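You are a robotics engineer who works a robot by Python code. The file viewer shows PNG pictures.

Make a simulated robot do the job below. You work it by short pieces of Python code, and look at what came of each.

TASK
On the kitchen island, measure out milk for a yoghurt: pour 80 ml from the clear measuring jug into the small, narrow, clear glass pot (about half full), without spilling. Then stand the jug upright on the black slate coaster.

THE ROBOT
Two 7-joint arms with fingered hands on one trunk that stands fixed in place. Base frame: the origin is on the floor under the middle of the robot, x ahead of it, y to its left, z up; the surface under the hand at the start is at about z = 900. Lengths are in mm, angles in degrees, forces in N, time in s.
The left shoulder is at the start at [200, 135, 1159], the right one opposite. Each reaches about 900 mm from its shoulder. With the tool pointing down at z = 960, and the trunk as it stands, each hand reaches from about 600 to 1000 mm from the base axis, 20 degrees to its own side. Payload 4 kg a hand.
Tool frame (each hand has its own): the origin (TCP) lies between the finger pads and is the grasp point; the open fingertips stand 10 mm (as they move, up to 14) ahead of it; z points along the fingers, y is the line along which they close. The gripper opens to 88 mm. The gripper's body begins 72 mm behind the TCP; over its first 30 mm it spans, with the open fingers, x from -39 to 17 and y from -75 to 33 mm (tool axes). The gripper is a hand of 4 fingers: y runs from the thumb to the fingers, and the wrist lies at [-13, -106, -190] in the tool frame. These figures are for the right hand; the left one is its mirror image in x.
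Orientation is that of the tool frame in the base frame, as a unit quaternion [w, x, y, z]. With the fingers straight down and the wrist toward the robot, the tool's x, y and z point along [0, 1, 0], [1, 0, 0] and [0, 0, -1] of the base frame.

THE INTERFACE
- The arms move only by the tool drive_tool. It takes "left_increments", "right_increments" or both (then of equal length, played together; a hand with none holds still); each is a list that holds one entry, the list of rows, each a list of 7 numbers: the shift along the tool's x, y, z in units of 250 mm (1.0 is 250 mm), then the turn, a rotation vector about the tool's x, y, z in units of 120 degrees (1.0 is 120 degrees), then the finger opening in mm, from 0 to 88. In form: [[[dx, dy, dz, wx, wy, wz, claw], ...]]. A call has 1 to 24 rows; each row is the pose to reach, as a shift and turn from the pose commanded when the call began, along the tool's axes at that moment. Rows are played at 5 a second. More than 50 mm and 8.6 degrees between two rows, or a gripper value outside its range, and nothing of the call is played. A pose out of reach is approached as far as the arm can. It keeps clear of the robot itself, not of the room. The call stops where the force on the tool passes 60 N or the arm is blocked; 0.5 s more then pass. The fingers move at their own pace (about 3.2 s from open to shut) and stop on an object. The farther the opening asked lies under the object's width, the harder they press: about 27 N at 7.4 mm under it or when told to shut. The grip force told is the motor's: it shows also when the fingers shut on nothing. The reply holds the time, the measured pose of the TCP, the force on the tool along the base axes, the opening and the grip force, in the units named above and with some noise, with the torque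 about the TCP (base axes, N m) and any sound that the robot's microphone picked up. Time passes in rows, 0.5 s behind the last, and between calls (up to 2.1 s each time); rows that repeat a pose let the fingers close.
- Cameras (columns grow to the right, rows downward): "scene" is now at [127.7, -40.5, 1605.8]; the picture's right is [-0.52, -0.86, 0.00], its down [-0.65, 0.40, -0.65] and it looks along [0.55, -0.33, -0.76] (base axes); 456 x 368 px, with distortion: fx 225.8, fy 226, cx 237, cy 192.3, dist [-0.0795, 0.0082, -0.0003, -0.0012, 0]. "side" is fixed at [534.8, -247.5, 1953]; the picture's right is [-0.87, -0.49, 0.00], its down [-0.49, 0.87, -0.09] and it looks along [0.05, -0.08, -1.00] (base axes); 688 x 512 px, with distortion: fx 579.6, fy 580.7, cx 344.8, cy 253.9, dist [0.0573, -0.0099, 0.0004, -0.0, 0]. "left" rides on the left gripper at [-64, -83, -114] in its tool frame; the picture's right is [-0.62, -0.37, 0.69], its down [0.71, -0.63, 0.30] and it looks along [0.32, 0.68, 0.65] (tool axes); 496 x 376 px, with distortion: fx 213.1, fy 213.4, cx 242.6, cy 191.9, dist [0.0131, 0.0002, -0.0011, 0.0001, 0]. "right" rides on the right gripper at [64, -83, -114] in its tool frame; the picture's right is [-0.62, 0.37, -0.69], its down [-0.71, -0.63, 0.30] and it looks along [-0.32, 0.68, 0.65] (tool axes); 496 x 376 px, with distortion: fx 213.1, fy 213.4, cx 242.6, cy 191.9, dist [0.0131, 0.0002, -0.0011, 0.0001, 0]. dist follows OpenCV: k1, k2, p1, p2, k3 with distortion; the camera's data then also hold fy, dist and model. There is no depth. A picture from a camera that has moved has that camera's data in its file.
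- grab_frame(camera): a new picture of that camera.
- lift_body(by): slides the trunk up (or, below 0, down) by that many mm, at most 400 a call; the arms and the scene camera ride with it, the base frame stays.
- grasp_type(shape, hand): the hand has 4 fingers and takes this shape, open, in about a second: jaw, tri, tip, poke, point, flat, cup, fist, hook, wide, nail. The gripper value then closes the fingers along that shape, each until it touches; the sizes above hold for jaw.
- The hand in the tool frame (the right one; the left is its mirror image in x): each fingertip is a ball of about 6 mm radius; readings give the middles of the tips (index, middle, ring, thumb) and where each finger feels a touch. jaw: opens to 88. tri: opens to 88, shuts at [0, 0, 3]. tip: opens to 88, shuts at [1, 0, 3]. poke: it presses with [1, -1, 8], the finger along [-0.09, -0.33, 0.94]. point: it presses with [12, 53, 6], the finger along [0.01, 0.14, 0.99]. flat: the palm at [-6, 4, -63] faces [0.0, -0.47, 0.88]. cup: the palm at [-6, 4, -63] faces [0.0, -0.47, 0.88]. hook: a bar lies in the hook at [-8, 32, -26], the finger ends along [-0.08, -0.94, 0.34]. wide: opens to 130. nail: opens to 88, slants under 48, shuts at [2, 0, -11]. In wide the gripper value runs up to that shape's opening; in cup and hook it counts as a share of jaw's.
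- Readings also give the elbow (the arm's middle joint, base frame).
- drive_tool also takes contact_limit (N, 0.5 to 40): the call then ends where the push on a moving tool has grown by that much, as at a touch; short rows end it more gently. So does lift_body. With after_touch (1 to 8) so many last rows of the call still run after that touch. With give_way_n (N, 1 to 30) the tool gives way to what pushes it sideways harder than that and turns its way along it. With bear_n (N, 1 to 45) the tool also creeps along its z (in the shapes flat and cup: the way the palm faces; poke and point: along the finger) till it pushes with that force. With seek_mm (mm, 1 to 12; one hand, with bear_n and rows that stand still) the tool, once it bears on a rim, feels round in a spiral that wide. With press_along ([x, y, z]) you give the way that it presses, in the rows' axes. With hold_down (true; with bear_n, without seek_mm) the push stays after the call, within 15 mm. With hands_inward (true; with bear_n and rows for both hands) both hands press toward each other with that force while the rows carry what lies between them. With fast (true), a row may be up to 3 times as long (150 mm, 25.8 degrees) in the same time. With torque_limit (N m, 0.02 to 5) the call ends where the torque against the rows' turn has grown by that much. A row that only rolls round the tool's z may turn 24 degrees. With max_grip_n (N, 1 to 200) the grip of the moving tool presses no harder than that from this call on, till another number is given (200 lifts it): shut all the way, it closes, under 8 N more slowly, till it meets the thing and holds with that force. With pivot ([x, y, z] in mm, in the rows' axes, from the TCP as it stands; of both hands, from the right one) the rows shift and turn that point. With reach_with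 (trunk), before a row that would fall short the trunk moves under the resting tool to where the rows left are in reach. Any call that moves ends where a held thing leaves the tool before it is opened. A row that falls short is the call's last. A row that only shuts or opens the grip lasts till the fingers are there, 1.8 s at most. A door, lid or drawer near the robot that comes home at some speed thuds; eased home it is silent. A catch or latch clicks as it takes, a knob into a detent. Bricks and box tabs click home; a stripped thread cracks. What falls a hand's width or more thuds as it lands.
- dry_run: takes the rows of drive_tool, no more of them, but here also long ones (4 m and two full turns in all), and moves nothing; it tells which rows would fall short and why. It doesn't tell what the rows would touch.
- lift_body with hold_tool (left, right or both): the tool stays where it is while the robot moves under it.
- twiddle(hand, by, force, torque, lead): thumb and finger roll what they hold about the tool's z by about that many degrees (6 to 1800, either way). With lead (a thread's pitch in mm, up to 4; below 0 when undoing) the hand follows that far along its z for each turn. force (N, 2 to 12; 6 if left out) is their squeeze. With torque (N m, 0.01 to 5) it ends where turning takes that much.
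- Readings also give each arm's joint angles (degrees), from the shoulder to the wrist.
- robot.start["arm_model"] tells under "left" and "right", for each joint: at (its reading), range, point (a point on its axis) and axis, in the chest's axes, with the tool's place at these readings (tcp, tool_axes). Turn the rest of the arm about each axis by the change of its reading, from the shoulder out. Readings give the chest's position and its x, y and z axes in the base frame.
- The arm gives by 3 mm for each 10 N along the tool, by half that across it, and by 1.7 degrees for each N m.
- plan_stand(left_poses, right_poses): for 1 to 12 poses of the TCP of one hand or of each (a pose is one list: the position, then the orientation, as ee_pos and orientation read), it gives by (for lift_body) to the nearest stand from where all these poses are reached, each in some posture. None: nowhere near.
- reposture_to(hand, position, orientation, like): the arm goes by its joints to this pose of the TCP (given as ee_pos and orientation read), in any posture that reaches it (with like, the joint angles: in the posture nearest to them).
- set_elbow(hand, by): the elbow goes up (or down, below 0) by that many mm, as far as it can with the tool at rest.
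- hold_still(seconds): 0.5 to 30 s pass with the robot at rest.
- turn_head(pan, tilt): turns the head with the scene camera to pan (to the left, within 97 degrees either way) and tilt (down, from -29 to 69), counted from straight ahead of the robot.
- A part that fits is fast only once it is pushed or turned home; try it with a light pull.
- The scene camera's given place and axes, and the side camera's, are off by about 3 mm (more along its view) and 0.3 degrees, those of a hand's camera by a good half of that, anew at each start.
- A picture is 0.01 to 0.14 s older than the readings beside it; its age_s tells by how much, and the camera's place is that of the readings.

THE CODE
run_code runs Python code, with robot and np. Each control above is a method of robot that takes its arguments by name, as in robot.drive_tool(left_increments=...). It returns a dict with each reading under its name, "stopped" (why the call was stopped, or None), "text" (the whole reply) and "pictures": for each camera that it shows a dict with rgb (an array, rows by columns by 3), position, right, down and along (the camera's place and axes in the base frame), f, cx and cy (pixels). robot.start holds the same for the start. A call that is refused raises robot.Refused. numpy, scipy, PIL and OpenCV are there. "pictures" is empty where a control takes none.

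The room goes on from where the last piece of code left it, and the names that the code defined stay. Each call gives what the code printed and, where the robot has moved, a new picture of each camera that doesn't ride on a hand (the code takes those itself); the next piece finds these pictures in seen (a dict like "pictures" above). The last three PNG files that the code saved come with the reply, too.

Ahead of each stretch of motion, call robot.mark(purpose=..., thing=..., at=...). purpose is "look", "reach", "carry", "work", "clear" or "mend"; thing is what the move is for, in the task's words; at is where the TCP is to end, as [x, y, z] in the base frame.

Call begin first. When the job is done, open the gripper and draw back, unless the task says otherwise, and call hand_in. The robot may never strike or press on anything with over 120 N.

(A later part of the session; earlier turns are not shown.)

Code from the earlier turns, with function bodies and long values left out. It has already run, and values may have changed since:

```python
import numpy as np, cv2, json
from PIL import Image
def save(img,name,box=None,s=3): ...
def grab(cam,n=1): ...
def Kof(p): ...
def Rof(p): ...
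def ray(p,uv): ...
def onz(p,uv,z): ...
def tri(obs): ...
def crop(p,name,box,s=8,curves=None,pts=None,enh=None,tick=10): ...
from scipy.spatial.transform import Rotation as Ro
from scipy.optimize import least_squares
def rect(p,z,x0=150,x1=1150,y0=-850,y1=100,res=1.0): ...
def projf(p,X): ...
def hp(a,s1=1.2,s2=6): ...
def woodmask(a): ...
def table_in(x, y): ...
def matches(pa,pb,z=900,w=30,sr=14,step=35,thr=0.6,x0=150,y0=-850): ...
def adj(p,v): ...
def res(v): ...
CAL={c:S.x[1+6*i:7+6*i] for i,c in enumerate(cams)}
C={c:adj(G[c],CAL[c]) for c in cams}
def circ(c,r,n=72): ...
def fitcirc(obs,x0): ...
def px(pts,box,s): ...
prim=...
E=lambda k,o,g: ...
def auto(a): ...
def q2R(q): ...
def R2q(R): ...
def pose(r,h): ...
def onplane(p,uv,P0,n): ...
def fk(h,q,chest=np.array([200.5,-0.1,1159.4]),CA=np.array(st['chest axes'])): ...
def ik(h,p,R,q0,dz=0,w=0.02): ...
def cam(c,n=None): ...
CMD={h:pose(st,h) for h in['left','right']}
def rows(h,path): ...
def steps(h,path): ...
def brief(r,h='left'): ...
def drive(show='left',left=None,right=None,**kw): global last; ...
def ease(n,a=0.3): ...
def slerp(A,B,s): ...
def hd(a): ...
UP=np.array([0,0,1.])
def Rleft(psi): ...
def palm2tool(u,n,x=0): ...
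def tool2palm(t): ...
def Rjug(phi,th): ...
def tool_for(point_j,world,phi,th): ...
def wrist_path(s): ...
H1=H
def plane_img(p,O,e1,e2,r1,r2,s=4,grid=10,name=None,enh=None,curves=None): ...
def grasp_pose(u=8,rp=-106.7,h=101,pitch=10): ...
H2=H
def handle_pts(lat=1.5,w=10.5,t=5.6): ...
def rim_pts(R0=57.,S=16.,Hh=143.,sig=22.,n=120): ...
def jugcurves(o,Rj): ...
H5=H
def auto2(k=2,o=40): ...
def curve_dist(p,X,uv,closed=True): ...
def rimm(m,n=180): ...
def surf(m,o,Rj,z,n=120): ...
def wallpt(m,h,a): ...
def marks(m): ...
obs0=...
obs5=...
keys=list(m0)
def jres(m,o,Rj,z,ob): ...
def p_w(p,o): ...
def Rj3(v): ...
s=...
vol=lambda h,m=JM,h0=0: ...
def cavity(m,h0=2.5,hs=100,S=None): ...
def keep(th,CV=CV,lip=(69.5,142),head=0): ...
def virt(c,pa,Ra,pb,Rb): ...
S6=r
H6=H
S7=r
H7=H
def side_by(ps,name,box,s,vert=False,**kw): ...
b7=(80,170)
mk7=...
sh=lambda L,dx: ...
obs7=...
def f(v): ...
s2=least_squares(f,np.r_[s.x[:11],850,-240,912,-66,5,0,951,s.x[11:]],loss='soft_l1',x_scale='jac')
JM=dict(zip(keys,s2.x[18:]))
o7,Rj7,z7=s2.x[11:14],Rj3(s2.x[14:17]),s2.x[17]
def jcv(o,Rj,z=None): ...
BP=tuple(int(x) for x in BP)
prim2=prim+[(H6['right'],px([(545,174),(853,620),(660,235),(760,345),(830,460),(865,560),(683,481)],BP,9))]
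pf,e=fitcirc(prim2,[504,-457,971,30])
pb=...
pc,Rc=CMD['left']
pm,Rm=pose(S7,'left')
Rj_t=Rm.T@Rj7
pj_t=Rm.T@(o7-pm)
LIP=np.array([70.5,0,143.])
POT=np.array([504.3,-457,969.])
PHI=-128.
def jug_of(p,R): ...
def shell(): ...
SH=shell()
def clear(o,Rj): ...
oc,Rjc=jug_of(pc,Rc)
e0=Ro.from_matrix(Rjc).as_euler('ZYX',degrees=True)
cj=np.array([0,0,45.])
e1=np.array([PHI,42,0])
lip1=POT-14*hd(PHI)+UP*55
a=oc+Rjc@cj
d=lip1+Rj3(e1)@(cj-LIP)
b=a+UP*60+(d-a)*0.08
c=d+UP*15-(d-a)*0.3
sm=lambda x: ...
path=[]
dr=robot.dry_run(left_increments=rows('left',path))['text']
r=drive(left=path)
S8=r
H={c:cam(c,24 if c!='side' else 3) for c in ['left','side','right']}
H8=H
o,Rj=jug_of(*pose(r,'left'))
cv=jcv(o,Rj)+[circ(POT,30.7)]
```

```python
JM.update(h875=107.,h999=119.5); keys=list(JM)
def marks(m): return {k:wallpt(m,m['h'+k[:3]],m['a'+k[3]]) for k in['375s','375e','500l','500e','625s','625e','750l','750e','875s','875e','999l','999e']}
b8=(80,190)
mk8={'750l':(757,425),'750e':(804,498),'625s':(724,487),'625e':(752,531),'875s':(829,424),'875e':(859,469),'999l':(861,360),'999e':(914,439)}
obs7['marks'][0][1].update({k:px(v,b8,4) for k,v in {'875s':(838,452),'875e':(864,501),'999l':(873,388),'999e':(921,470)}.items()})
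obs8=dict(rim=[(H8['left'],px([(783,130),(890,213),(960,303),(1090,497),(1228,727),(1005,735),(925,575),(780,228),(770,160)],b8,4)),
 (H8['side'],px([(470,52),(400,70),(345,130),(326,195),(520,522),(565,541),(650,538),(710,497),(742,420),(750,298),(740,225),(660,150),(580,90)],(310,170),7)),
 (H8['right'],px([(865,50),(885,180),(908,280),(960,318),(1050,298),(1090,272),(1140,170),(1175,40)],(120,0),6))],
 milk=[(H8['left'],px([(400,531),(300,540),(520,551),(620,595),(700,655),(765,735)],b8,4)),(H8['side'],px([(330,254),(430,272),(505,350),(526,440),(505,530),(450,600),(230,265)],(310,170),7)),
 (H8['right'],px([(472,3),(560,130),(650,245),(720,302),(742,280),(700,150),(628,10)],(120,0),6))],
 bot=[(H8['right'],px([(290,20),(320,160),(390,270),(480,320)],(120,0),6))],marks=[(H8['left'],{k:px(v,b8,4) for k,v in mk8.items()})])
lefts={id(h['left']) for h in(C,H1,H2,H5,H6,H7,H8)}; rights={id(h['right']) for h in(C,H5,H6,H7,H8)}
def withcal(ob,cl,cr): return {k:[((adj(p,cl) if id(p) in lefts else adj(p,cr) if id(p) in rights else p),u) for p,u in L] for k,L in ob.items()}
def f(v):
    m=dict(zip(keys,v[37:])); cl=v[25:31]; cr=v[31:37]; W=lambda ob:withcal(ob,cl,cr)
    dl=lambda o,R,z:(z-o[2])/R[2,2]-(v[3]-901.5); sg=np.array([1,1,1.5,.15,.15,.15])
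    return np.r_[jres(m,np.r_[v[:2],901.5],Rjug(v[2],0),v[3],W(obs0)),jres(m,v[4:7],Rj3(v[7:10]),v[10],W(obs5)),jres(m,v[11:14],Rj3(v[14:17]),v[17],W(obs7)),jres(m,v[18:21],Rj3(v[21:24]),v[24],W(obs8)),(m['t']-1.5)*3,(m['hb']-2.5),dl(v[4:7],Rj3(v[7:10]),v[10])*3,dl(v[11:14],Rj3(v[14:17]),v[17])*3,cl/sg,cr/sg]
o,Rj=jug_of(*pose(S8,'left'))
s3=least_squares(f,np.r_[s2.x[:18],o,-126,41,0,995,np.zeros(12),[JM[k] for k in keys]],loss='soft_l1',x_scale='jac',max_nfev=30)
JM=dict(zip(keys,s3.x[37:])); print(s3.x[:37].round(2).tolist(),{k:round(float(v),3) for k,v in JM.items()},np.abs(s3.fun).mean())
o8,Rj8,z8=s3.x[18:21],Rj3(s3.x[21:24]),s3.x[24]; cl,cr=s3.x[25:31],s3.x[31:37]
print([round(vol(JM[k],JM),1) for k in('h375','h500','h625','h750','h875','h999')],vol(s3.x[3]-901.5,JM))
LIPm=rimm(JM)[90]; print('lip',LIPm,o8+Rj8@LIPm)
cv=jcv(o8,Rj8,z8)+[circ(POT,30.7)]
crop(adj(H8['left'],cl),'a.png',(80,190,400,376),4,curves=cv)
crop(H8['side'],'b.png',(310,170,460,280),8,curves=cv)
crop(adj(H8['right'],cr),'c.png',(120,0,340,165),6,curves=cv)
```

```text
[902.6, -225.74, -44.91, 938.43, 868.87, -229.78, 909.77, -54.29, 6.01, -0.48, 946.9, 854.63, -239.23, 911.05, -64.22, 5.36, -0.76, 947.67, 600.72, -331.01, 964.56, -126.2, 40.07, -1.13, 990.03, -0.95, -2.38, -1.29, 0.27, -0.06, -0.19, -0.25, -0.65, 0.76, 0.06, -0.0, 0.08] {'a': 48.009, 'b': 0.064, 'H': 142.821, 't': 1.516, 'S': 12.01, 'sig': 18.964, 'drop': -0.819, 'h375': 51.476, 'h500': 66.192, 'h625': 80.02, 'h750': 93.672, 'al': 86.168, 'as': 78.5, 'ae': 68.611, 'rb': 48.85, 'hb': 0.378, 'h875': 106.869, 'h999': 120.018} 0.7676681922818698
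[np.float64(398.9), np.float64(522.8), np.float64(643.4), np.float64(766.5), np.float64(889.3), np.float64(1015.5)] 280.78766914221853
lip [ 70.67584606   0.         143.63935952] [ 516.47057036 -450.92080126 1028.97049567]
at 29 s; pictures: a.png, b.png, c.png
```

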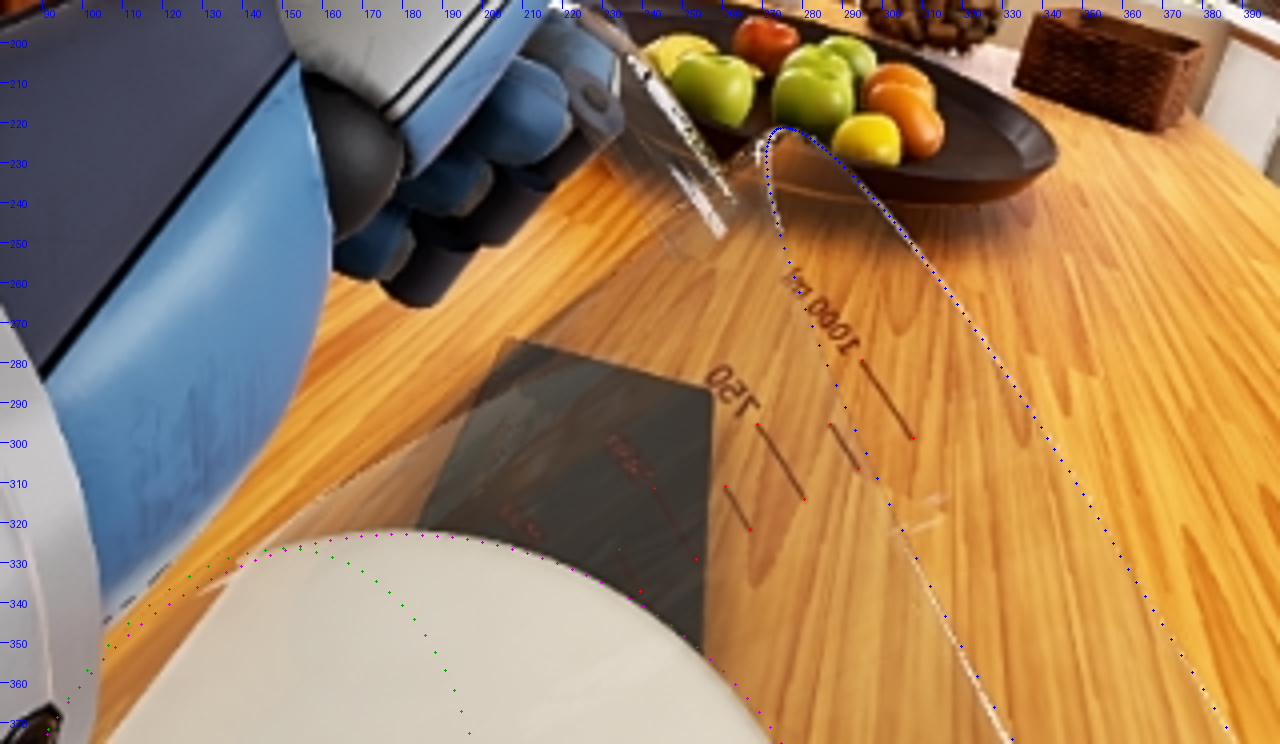

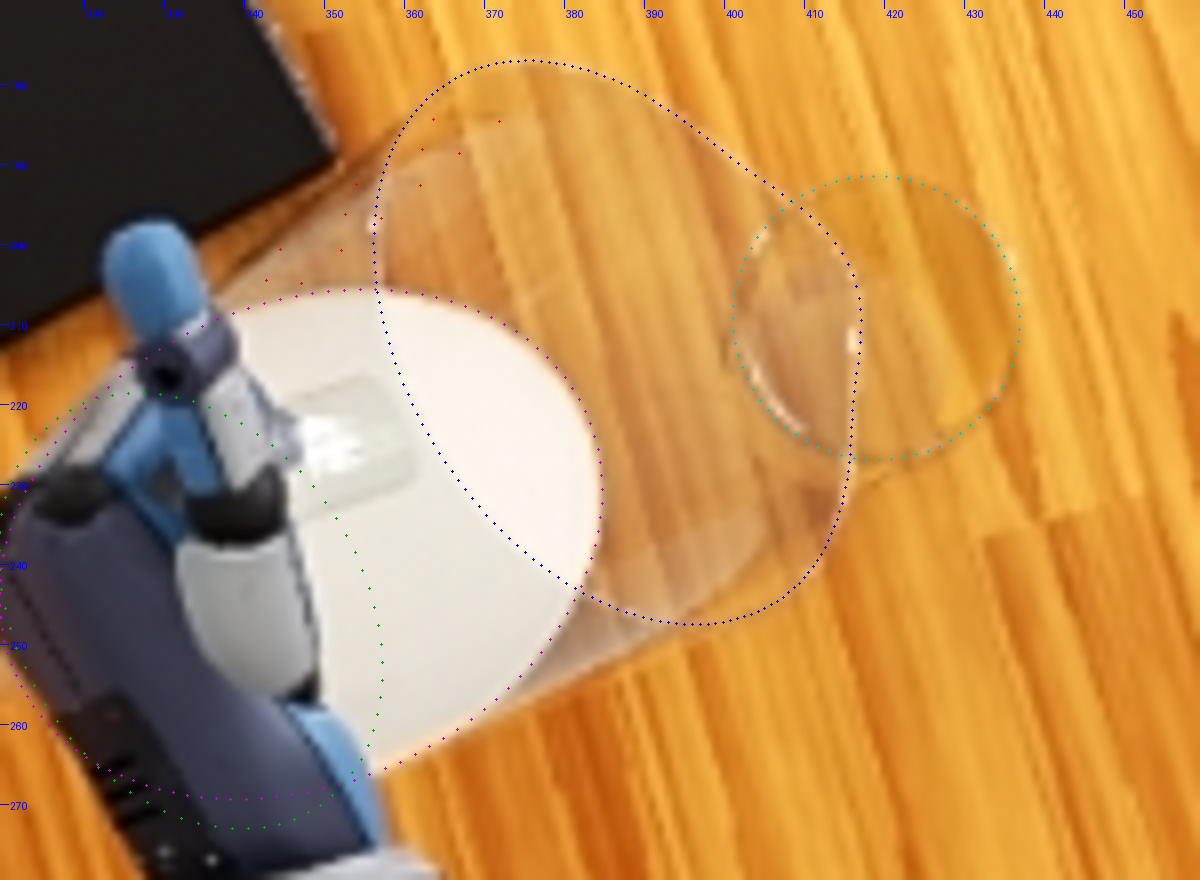

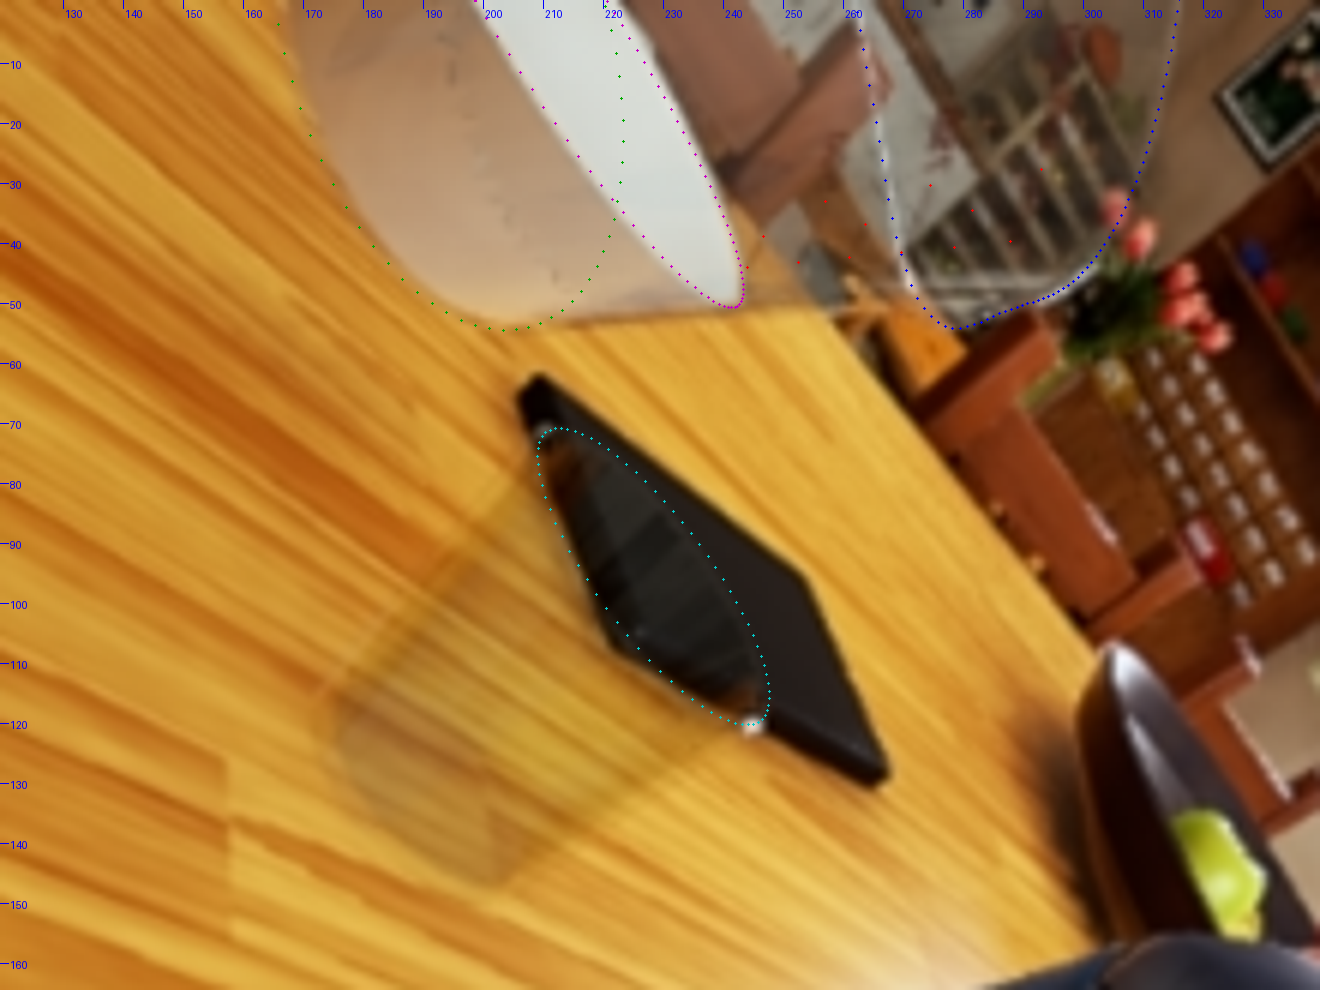

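```python
CAL0=dict(CAL); CAL['left']=CAL0['left']+cl; CAL['right']=CAL0['right']+cr
pf,e=fitcirc([(adj(prim[0][0],cr),prim[0][1]),prim[1],(adj(H6['right'],cr),prim2[2][1])],[504,-457,971,30]); print(pf,e); POT=pf[:3].copy()
LIP=np.array([70.5,0,143.3])
def set_jug(o,Rj):
    global Rj_t,pj_t
    pc,Rc=CMD['left']; Rj_t=Rc.T@Rj; pj_t=Rc.T@(o-pc)
def jug_now():
    o,Rj=jug_of(*CMD['left']); return o+Rj@LIP,Ro.from_matrix(Rj).as_euler('ZYX',degrees=True)
def lip_pose(lip,e): Rj=Rj3(e); o=lip-Rj@LIP; R=Rj@Rj_t.T; return (o-R@pj_t,R,0)
def lip_path(lip1,e1,ss):
    l0,e0=jug_now(); return [lip_pose(l0+(lip1-l0)*s,e0+(np.array(e1)-e0)*s) for s in ss]
set_jug(o8,Rj8); PHI=-126.2
lipP=POT-11*hd(PHI)+UP*21
path=lip_path(lipP,[PHI,55,0],list(ease(12,0.5))+[1]*8)
print([clear(*jug_of(p,R)) for p,R,g in path[:12:2]],clear(*jug_of(*path[-1][:2])))
dr=robot.dry_run(left_increments=rows('left',path))['text']; assert 'every row' in dr
robot.mark(purpose="work",thing="pour 80 ml of milk from the jug into the small glass pot",at=[float(x) for x in path[-1][0]])
r=drive(left=path); S9=r
H={c:cam(c,24 if c!='side' else 3) for c in ['left','side','right']}; H9=H
o,Rj=jug_of(*CMD['left']); cv=jcv(o,Rj)+[circ(POT,30.7)]
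crop(H['left'],'a.png',(180,190,496,376),4,curves=cv)
crop(H['side'],'b.png',(330,170,460,270),9,curves=cv)
crop(H['right'],'c.png',(150,0,330,165),7,curves=cv)
```

```text
[ 504.6 -457.2  968.3   30.7] 1.03
[(np.float64(38.1), np.float64(30.9)), (np.float64(36.5), np.float64(29.7)), (np.float64(31.6), np.float64(27.4)), (np.float64(23.6), np.float64(24.9)), (np.float64(16.4), np.float64(23.3)), (np.float64(13.1), np.float64(22.6))] (np.float64(12.9), np.float64(22.6))
left err [-0.7  0.8  0.6] [-0.15  0.08  0.21] stopped None
t: 33.0
left_ee_pos: [593.3, -400.4, 1080.0]
left_orientation: [0.509, 0.694, 0.477, -0.18]
left_ft_force: [-0.2, -1.1, -4.1]
left_mean force: [-0.06, -0.01, -4.07]
left_ft_torque: [-0.31, 0.09, 0.05]
left_finger_gap: 0.0
left_finger_force: 27.2
left_shape: hook
left_fingertips: [[-6.4, -4.9, -53.2], [8.3, -2.0, -54.7], [24.1, -4.4, -59.8], [-43.0, 39.8, -34.7]]
left_touch: [[-8.2, -1.7, -55.0], [8.3, 0.3, -57.2], [21.7, -1.9, -62.5], [-16.7, -4.4, -60.5]]
left_joint angles: [-55.9, 47.4, -2.9, 110.4, 8.8, -67.2, 46.0]
left_elbow: [364.8, -103.5, 1376.1]
left joints allow a turn about the tool's z of: [170.0, -70.0]
chest position: [200.3, -1.2, 1158.8]
at 34 s; pictures: scene, side, a.png, b.png, c.png
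```

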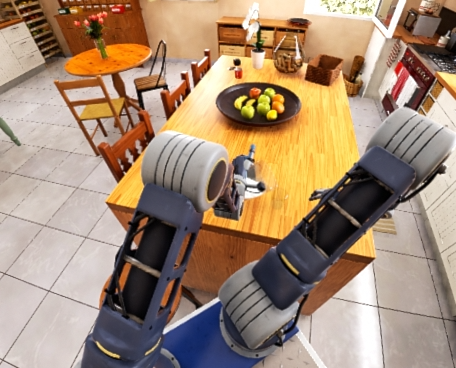

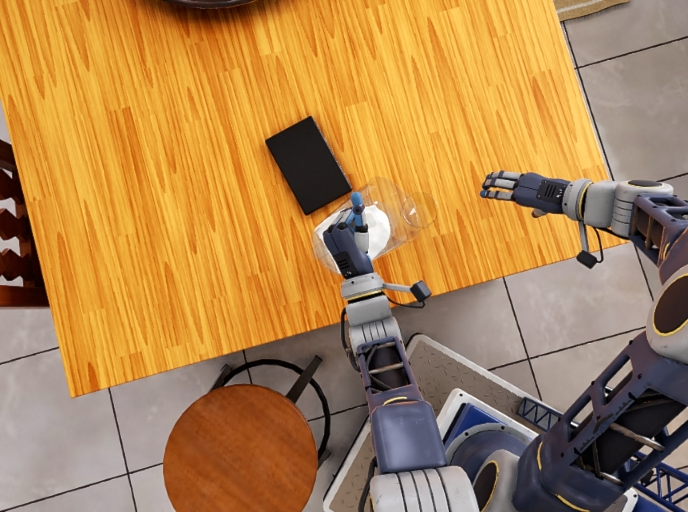

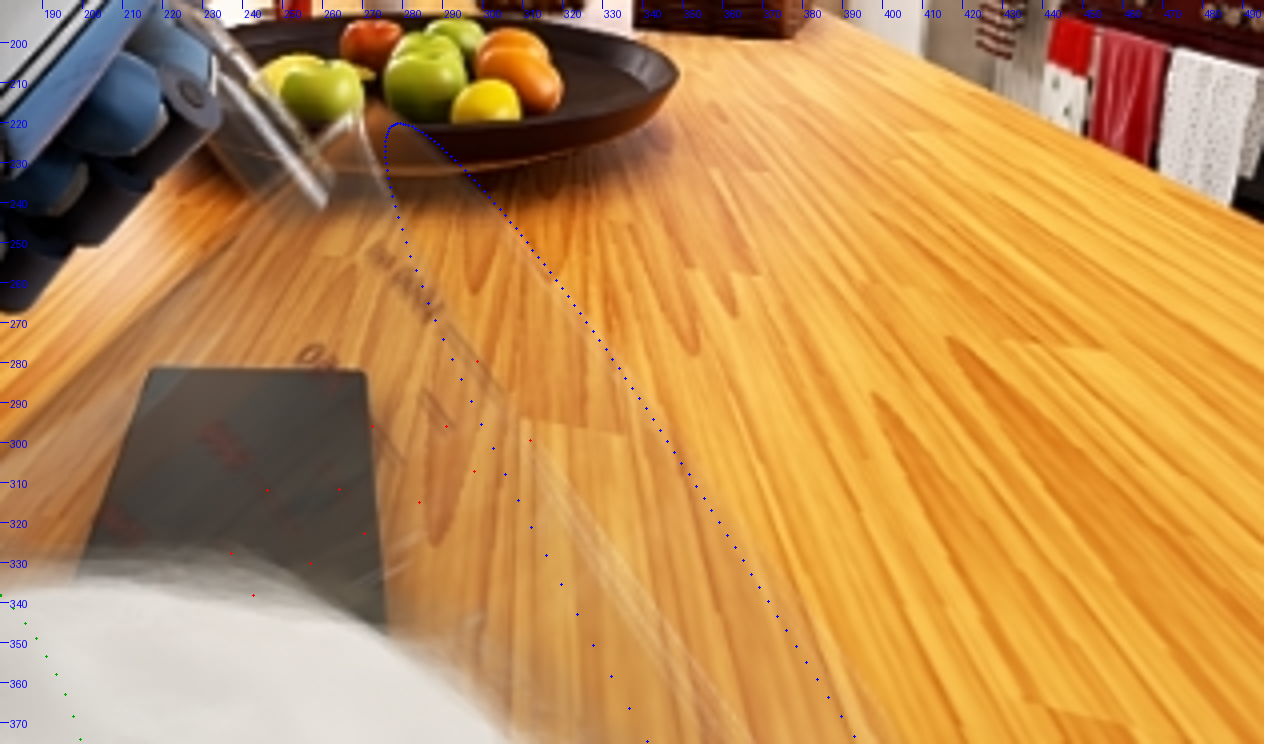

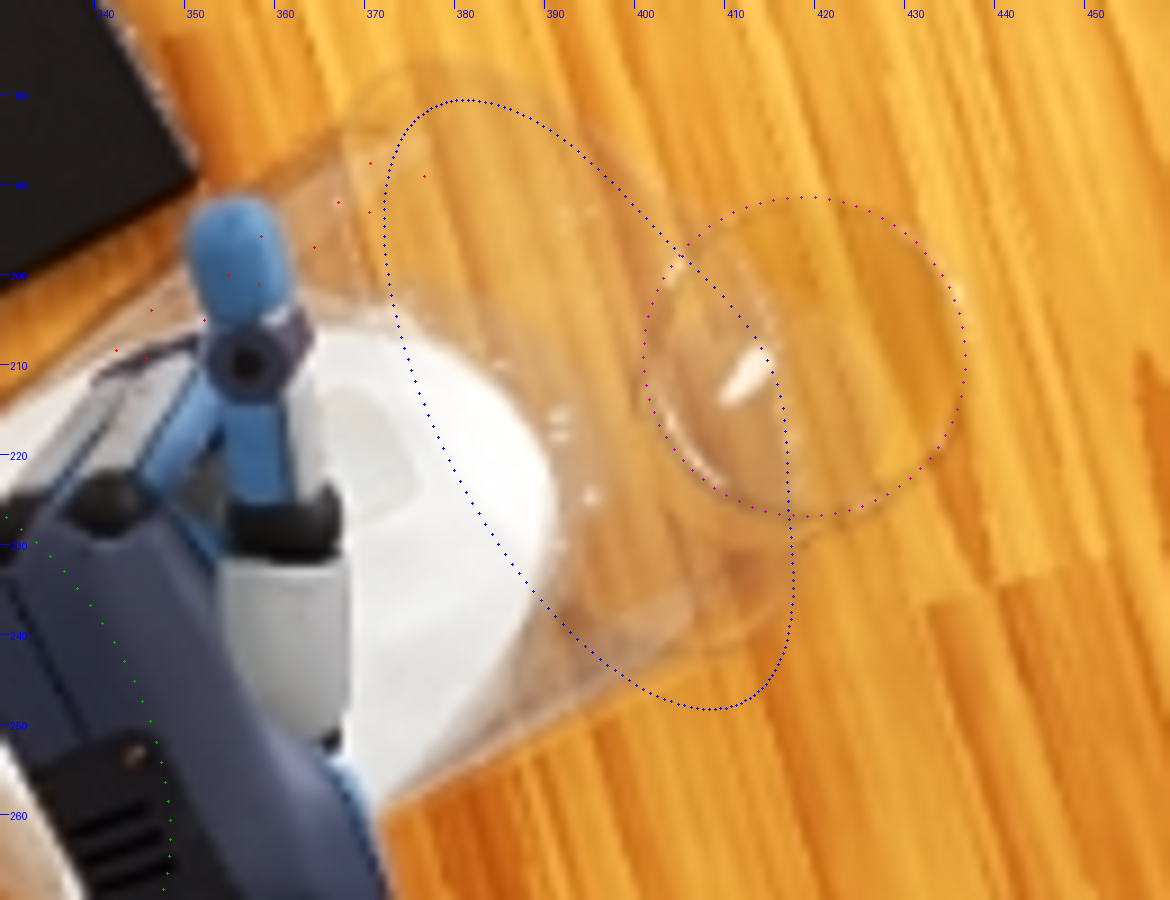

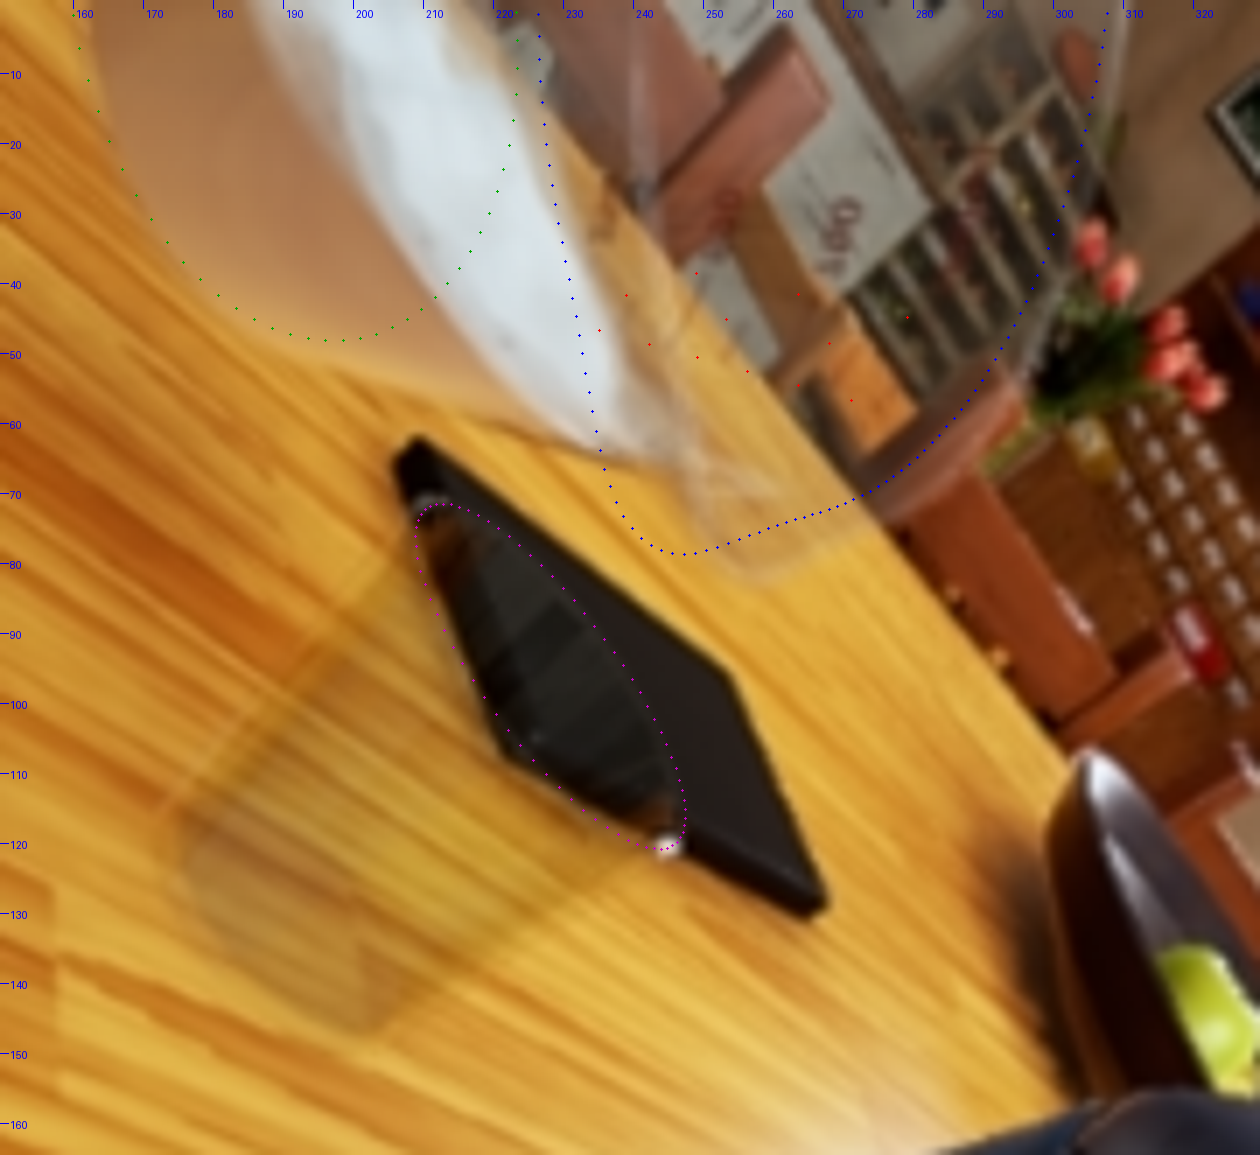

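```python
fr=[];fl=[]
for i in range(6):
    r=robot.hold_still(seconds=0.5); last=r
    fr.append(cam('right',1)); fl.append(cam('left',1))
    print(r['t'],r['left_mean force'],r['left_ft_torque'],r['left_fingertips'][:3],r['left_touch'])
def grid(ps,name,box,s,nc=3,**kw):
    ims=[np.array(crop(p,'/tmp/t.jpg',box,s,**kw)) for p in ps]
    while len(ims)%nc: ims.append(ims[0]*0)
    Image.fromarray(np.vstack([np.hstack(ims[i:i+nc]) for i in range(0,len(ims),nc)])).save(name)
grid(fr,'a.png',(150,0,320,130),3.3)
grid(fl,'b.png',(180,200,400,376),2.6)
```

```text
37.0 [0.14, -0.32, -3.95] [-0.02, -0.17, -0.03] [[-6.4, -4.2, -52.8], [8.0, -2.0, -56.7], [23.4, -3.8, -61.9]] [[-8.0, -1.7, -55.2], [7.3, 0.3, -57.7], [21.3, -2.1, -62.9], [-17.7, -3.8, -60.0]]
37.6 [0.08, -0.12, -4.18] [-0.31, 0.03, 0.0] [[-6.4, -4.2, -52.8], [8.0, -2.0, -56.7], [23.3, -3.3, -60.1]] [[-8.6, -1.7, -55.2], [7.2, -0.2, -57.9], [21.9, -2.1, -63.2], [-17.4, -3.4, -59.1]]
38.2 [0.08, -0.05, -4.27] [-0.25, 0.05, 0.03] [[-6.4, -4.2, -52.8], [8.0, -2.0, -56.7], [23.3, -3.3, -60.1]] [[-7.5, -2.1, -54.9], [8.5, -0.4, -58.1], [21.7, -2.2, -63.6], [-16.6, -3.3, -60.4]]
38.7 [-0.1, -0.46, -3.97] [-0.12, -0.06, 0.04] [[-6.4, -4.2, -52.8], [8.0, -2.0, -56.7], [23.3, -3.3, -60.1]] [[-7.9, -2.4, -54.8], [8.3, 0.1, -58.4], [22.1, -2.1, -63.5], [-16.7, -4.2, -60.5]]
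39.3 [-0.02, 0.12, -3.83] [-0.03, -0.15, -0.02] [[-6.4, -4.2, -52.8], [8.0, -2.0, -56.7], [22.6, -3.3, -61.1]] [[-8.1, -2.0, -55.6], [7.6, -0.3, -57.9], [21.7, -1.9, -63.4], [-16.8, -4.4, -60.1]]
39.9 [-0.02, -0.08, -3.74] [-0.02, -0.15, -0.02] [[-6.4, -4.2, -52.8], [8.0, -2.0, -56.7], [22.6, -3.3, -61.1]] [[-8.5, -1.4, -54.1], [7.9, -0.2, -57.4], [21.8, -2.6, -63.3], [-17.2, -2.6, -59.6]]
at 40 s; pictures: scene, side, a.png, b.png
```

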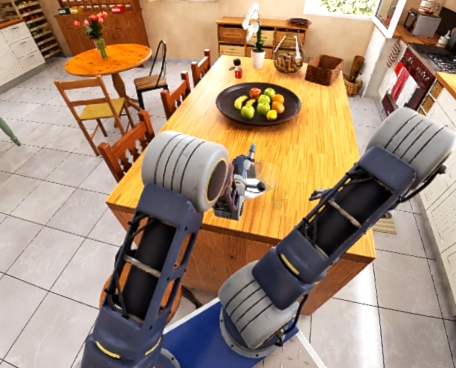

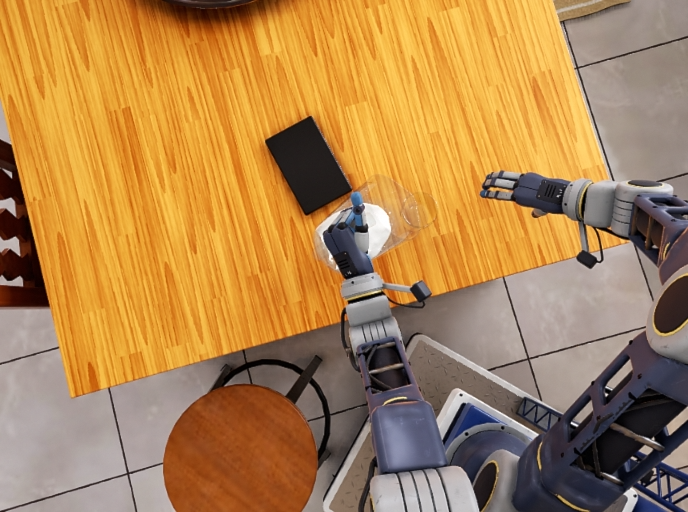

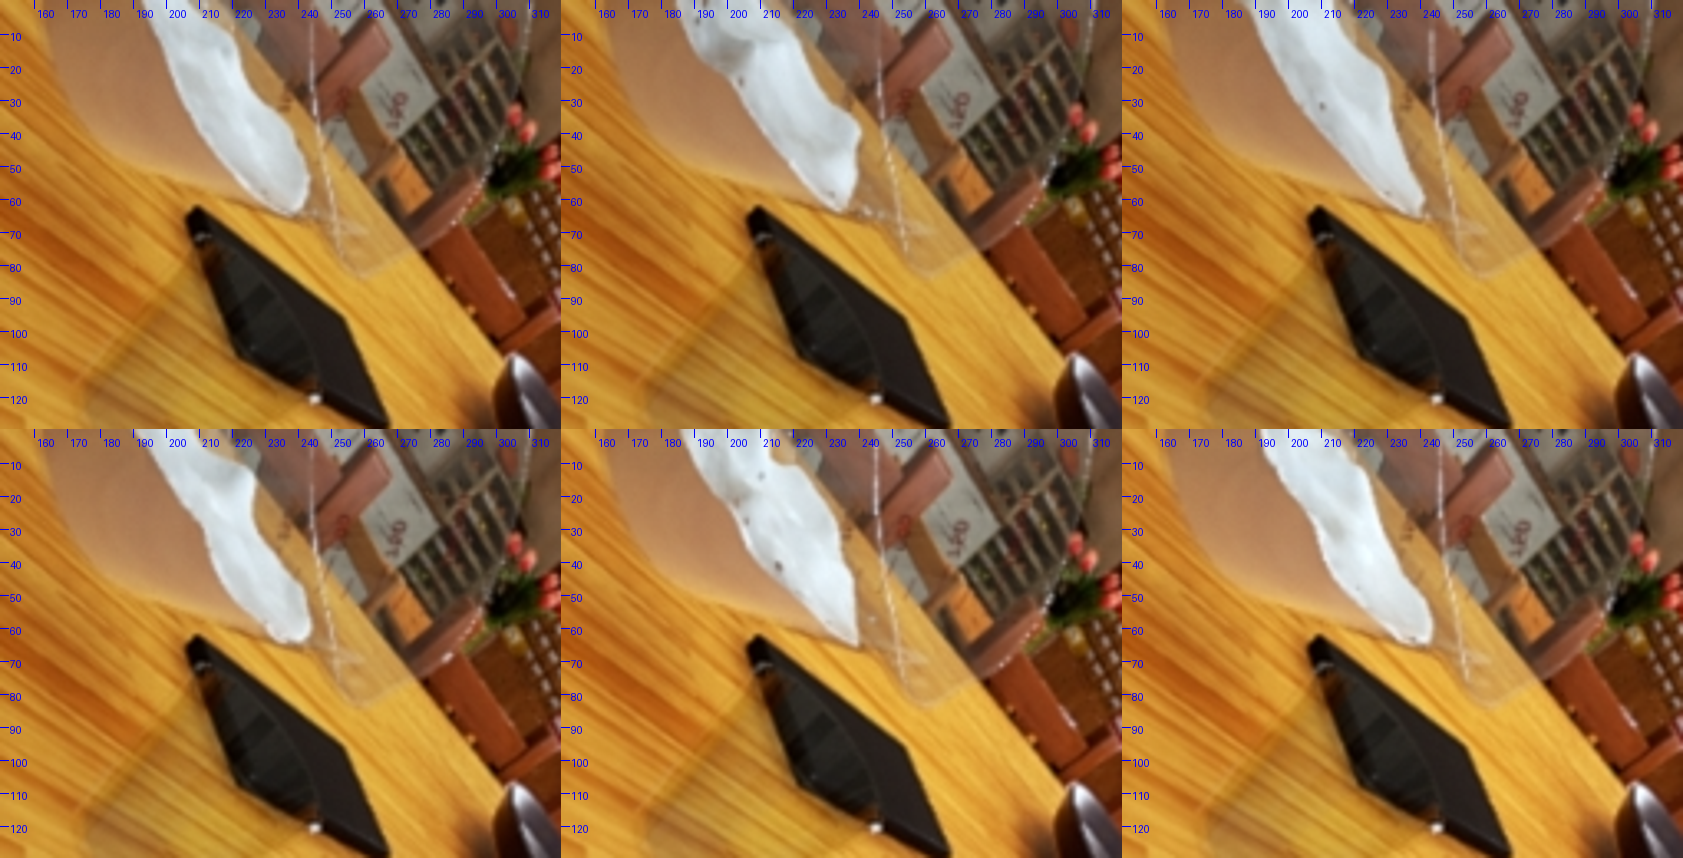

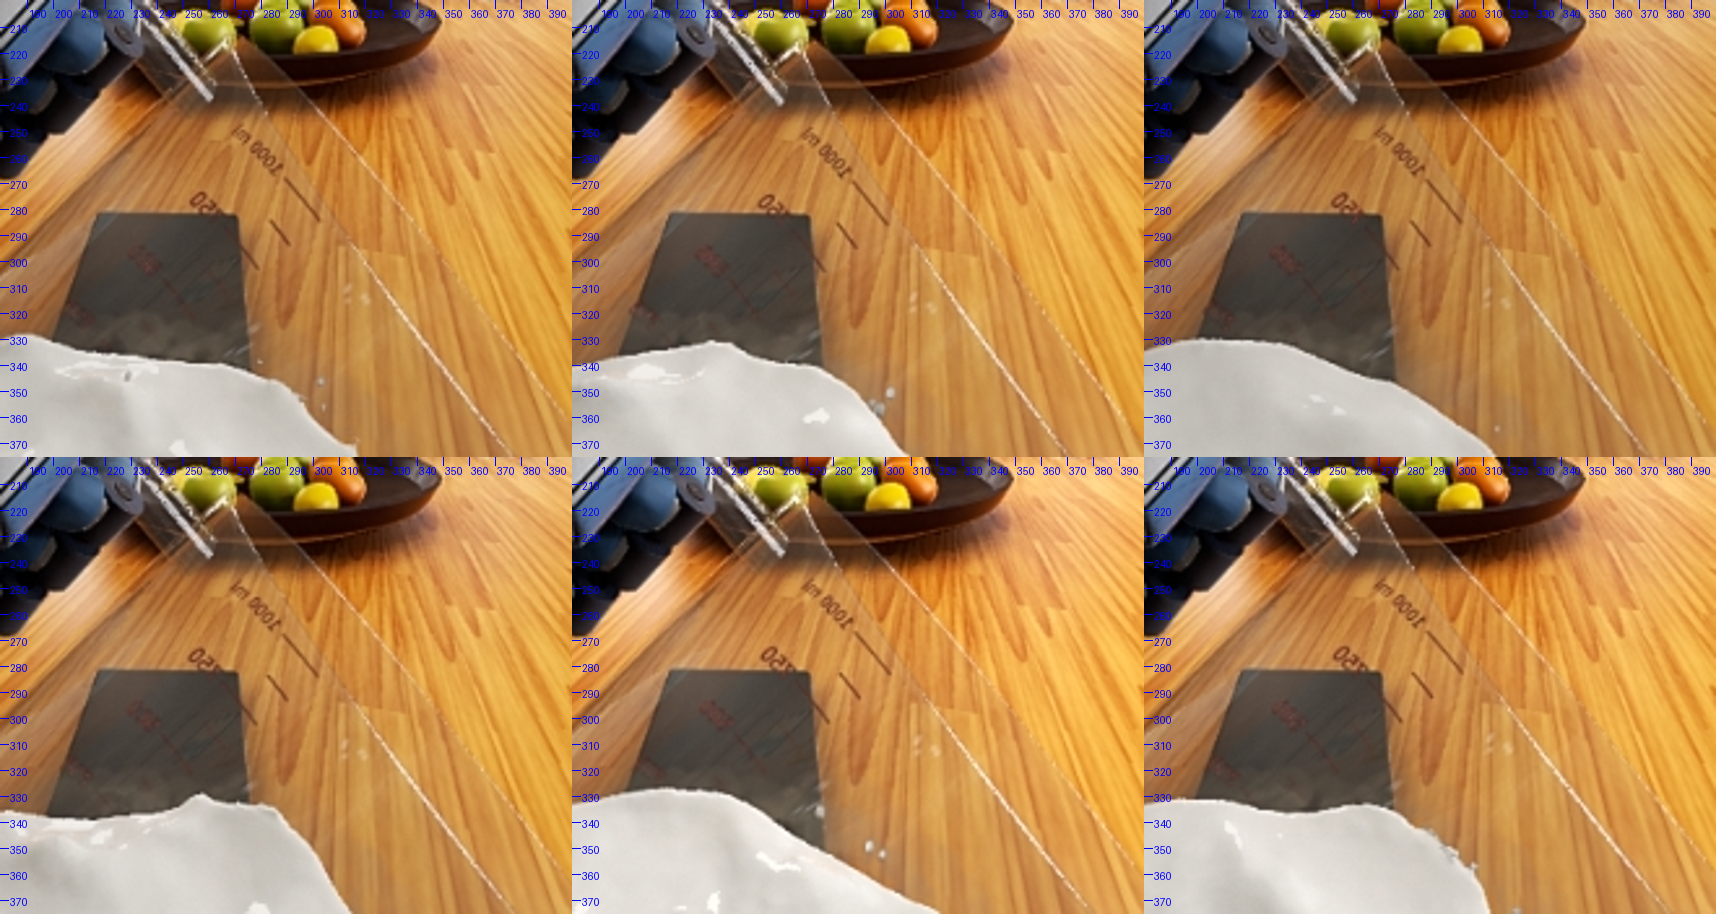

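```python
def film(c,n):
    out=[]
    for i in range(n):
        r=robot.grab_frame(camera=c); p=dict(r['pictures'][c]); p['rgb']=p['rgb'].astype(np.float32); out.append(adj(p,CAL[c]))
    return out,r
F,r=film('left',40); print(r['text'][:300],{k:v for k,v in r.items() if k not in('pictures','text')})
def track(F,box,sr=10):
    g=[cv2.GaussianBlur(p['rgb'][...,1],(0,0),.7)-cv2.GaussianBlur(p['rgb'][...,1],(0,0),3) for p in F]; T=g[0][box[1]:box[3],box[0]:box[2]]; out=[]
    for a in g:
        m=cv2.matchTemplate(a[box[1]-sr:box[3]+sr,box[0]-sr:box[2]+sr],T,cv2.TM_CCOEFF_NORMED); m=cv2.resize(m,None,fx=9,fy=9,interpolation=cv2.INTER_CUBIC); _,_,_,(i,j)=cv2.minMaxLoc(m); out.append(((i-4)/9-sr,(j-4)/9-sr))
    return np.array(out)
A=track(F,(270,248,290,268)); B=track(F,(290,192,320,220)); D=track(F,(220,205,236,222),5)
for i in range(len(F)): print(i,F[i]['age_s'],A[i].round(1),B[i].round(1),D[i].round(1))
sd=np.std([p['rgb'] for p in F],0).mean(2); save(np.dstack([np.clip(sd*8,0,255)]*3),'a.png',(80,100,420,376),3)
save(F[-1]['rgb'],'b.png',(80,100,420,376),3)
```

```text
taken {'stopped': None, 'taken': ''}
0 0.1 [0. 0.] [-0.1 -0.1] [0. 0.]
1 0.096 [ 0.7 -1.2] [ 0.1 -0.1] [ 0.  -0.2]
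2 0.073 [ 0.4 -1.2] [-0.2 -0.1] [ 0.  -0.2]
3 0.093 [ 0.4 -1.2] [-0.2 -0.1] [ 0.  -0.2]
4 0.09 [ 0.1 -0.1] [0.2 0. ] [0.1 0.1]
5 0.1 [ 0.1 -0.1] [0.2 0. ] [0.1 0.1]
6 0.096 [ 1.  -1.6] [-0.1 -0.1] [ 0.  -0.3]
7 0.073 [-0.2  0.3] [-0.1 -0.1] [0.1 0.2]
8 0.083 [-0.2  0.3] [-0.1 -0.1] [0.1 0.2]
9 0.079 [ 0.9 -1.4] [ 0.1 -0.1] [ 0.  -0.2]
10 0.099 [ 0.9 -1.4] [ 0.1 -0.1] [ 0.  -0.2]
11 0.086 [ 0.2 -0.6] [-0.2 -0.1] [ 0.  -0.1]
12 0.072 [ 0.3 -0.6] [ 0.1 -0.1] [ 0.  -0.1]
13 0.082 [ 0.3 -0.6] [ 0.1 -0.1] [ 0.  -0.1]
14 0.079 [ 0.7 -1.4] [-0.2 -0.1] [-0.1 -0.3]
15 0.089 [ 0.7 -1.4] [-0.2 -0.1] [-0.1 -0.3]
16 0.085 [-0.1  0.3] [0.1 0. ] [0.1 0.2]
17 0.095 [-0.1  0.3] [0.1 0. ] [0.  0.2]
18 0.072 [ 1.  -1.7] [ 0.  -0.1] [ 0.  -0.3]
19 0.068 [-0.2  0.1] [-0.2 -0.1] [0.  0.1]
20 0.078 [-0.2  0.1] [-0.2 -0.1] [0.  0.1]
21 0.098 [-0.2  0.1] [-0.2 -0.1] [0.  0.1]
22 0.075 [ 0.7 -1.3] [ 0.1 -0.1] [ 0.  -0.2]
23 0.085 [ 0.7 -1.3] [ 0.1 -0.1] [ 0.  -0.2]
24 0.081 [ 0.3 -0.8] [-0.2 -0.1] [-0.1 -0.2]
25 0.068 [ 0.2 -0.1] [ 0.1 -0.1] [0. 0.]
26 0.088 [ 0.2 -0.1] [ 0.1 -0.1] [0. 0.]
27 0.074 [ 0.8 -1.4] [-0.2 -0.1] [-0.1 -0.3]
28 0.094 [ 0.8 -1.4] [-0.2 -0.1] [-0.1 -0.3]
29 0.091 [-0.2 -0.1] [-0.1 -0.1] [0.  0.1]
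30 0.077 [ 0.9 -1.6] [-0.1 -0.1] [-0.1 -0.3]
31 0.097 [ 0.9 -1.7] [-0.1 -0.1] [-0.1 -0.3]
32 0.084 [-0.1  0.1] [-0.1  0. ] [0.  0.1]
33 0.07 [ 0.6 -1. ] [ 0.1 -0.1] [ 0.  -0.2]
34 0.09 [ 0.6 -1. ] [ 0.1 -0.1] [-0.1 -0.2]
35 0.077 [ 0.4 -1.2] [-0.2 -0.1] [-0.1 -0.3]
36 0.097 [ 0.4 -1.2] [-0.2 -0.1] [-0.1 -0.3]
37 0.083 [-0.1 -0.2] [0.2 0. ] [0.  0.1]
38 0.093 [-0.1 -0.2] [0.2 0. ] [0.  0.1]
39 0.09 [ 0.9 -1.6] [-0.1 -0.1] [-0.1 -0.3]
at 43 s; pictures: a.png, b.png
```

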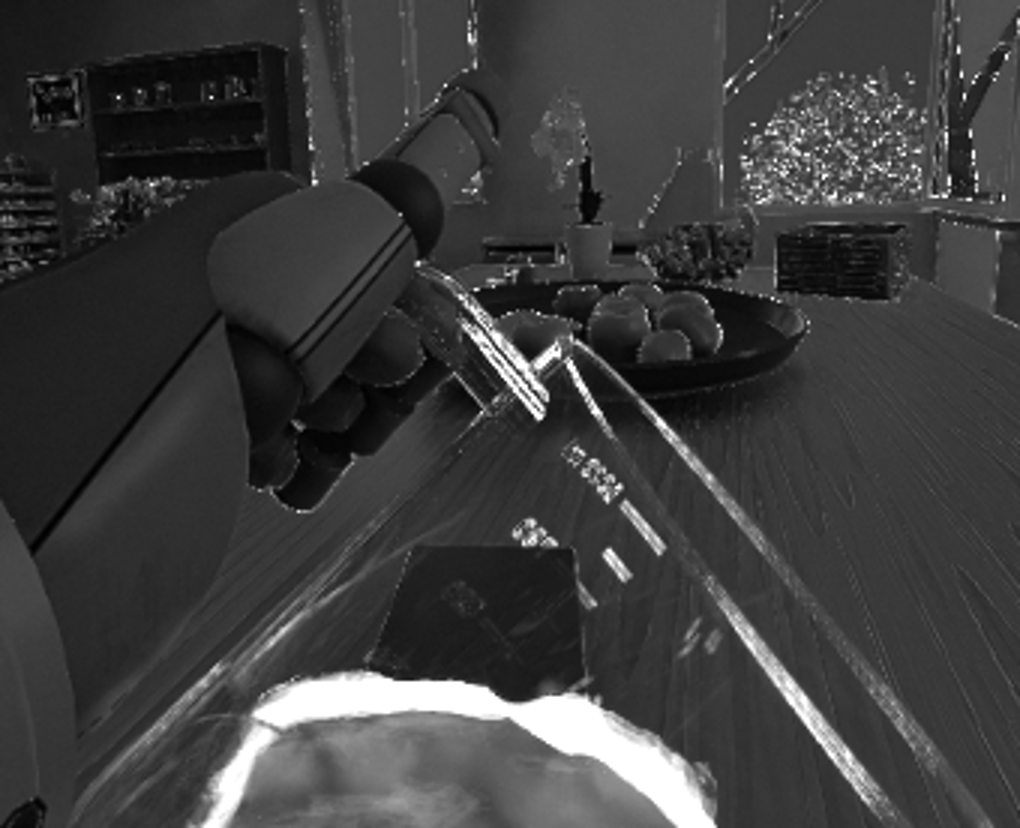

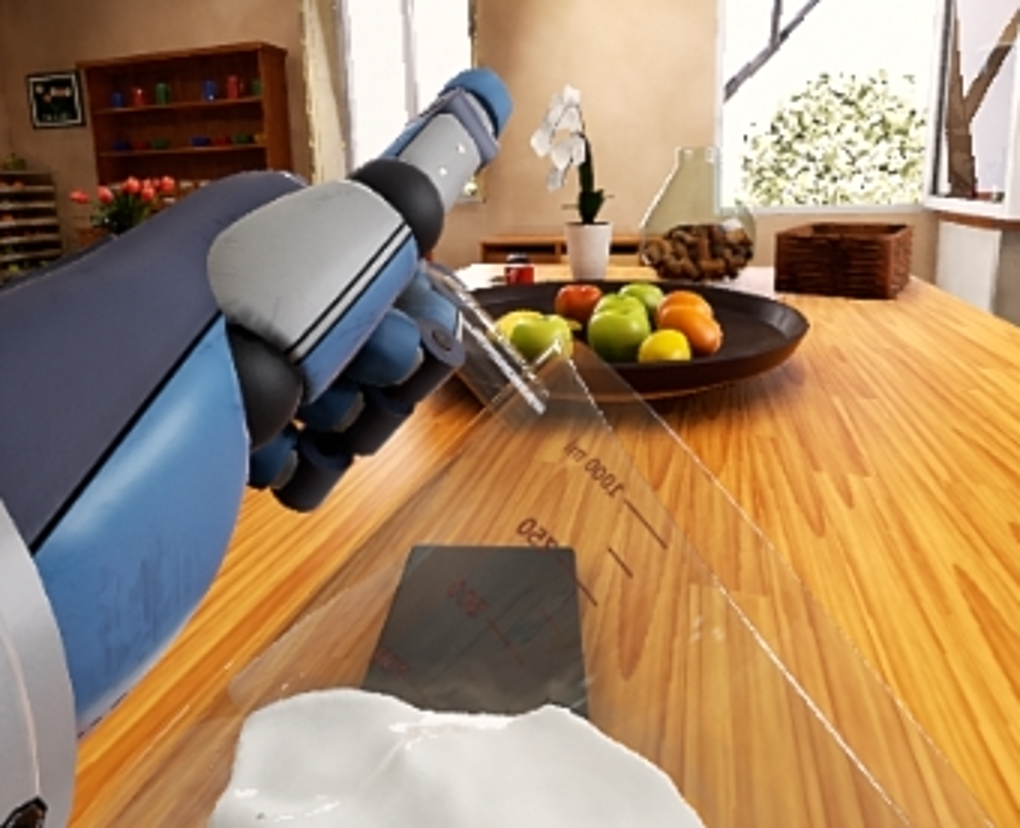

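```python
H={c:cam(c,10) for c in ['left','side','right']}; H10=H
crop(H['left'],'a.png',(180,190,420,376),5)
crop(H['side'],'b.png',(300,165,450,280),8)
crop(H['right'],'c.png',(150,0,330,130),7)
```

```text
at 46 s; pictures: a.png, b.png, c.png
```

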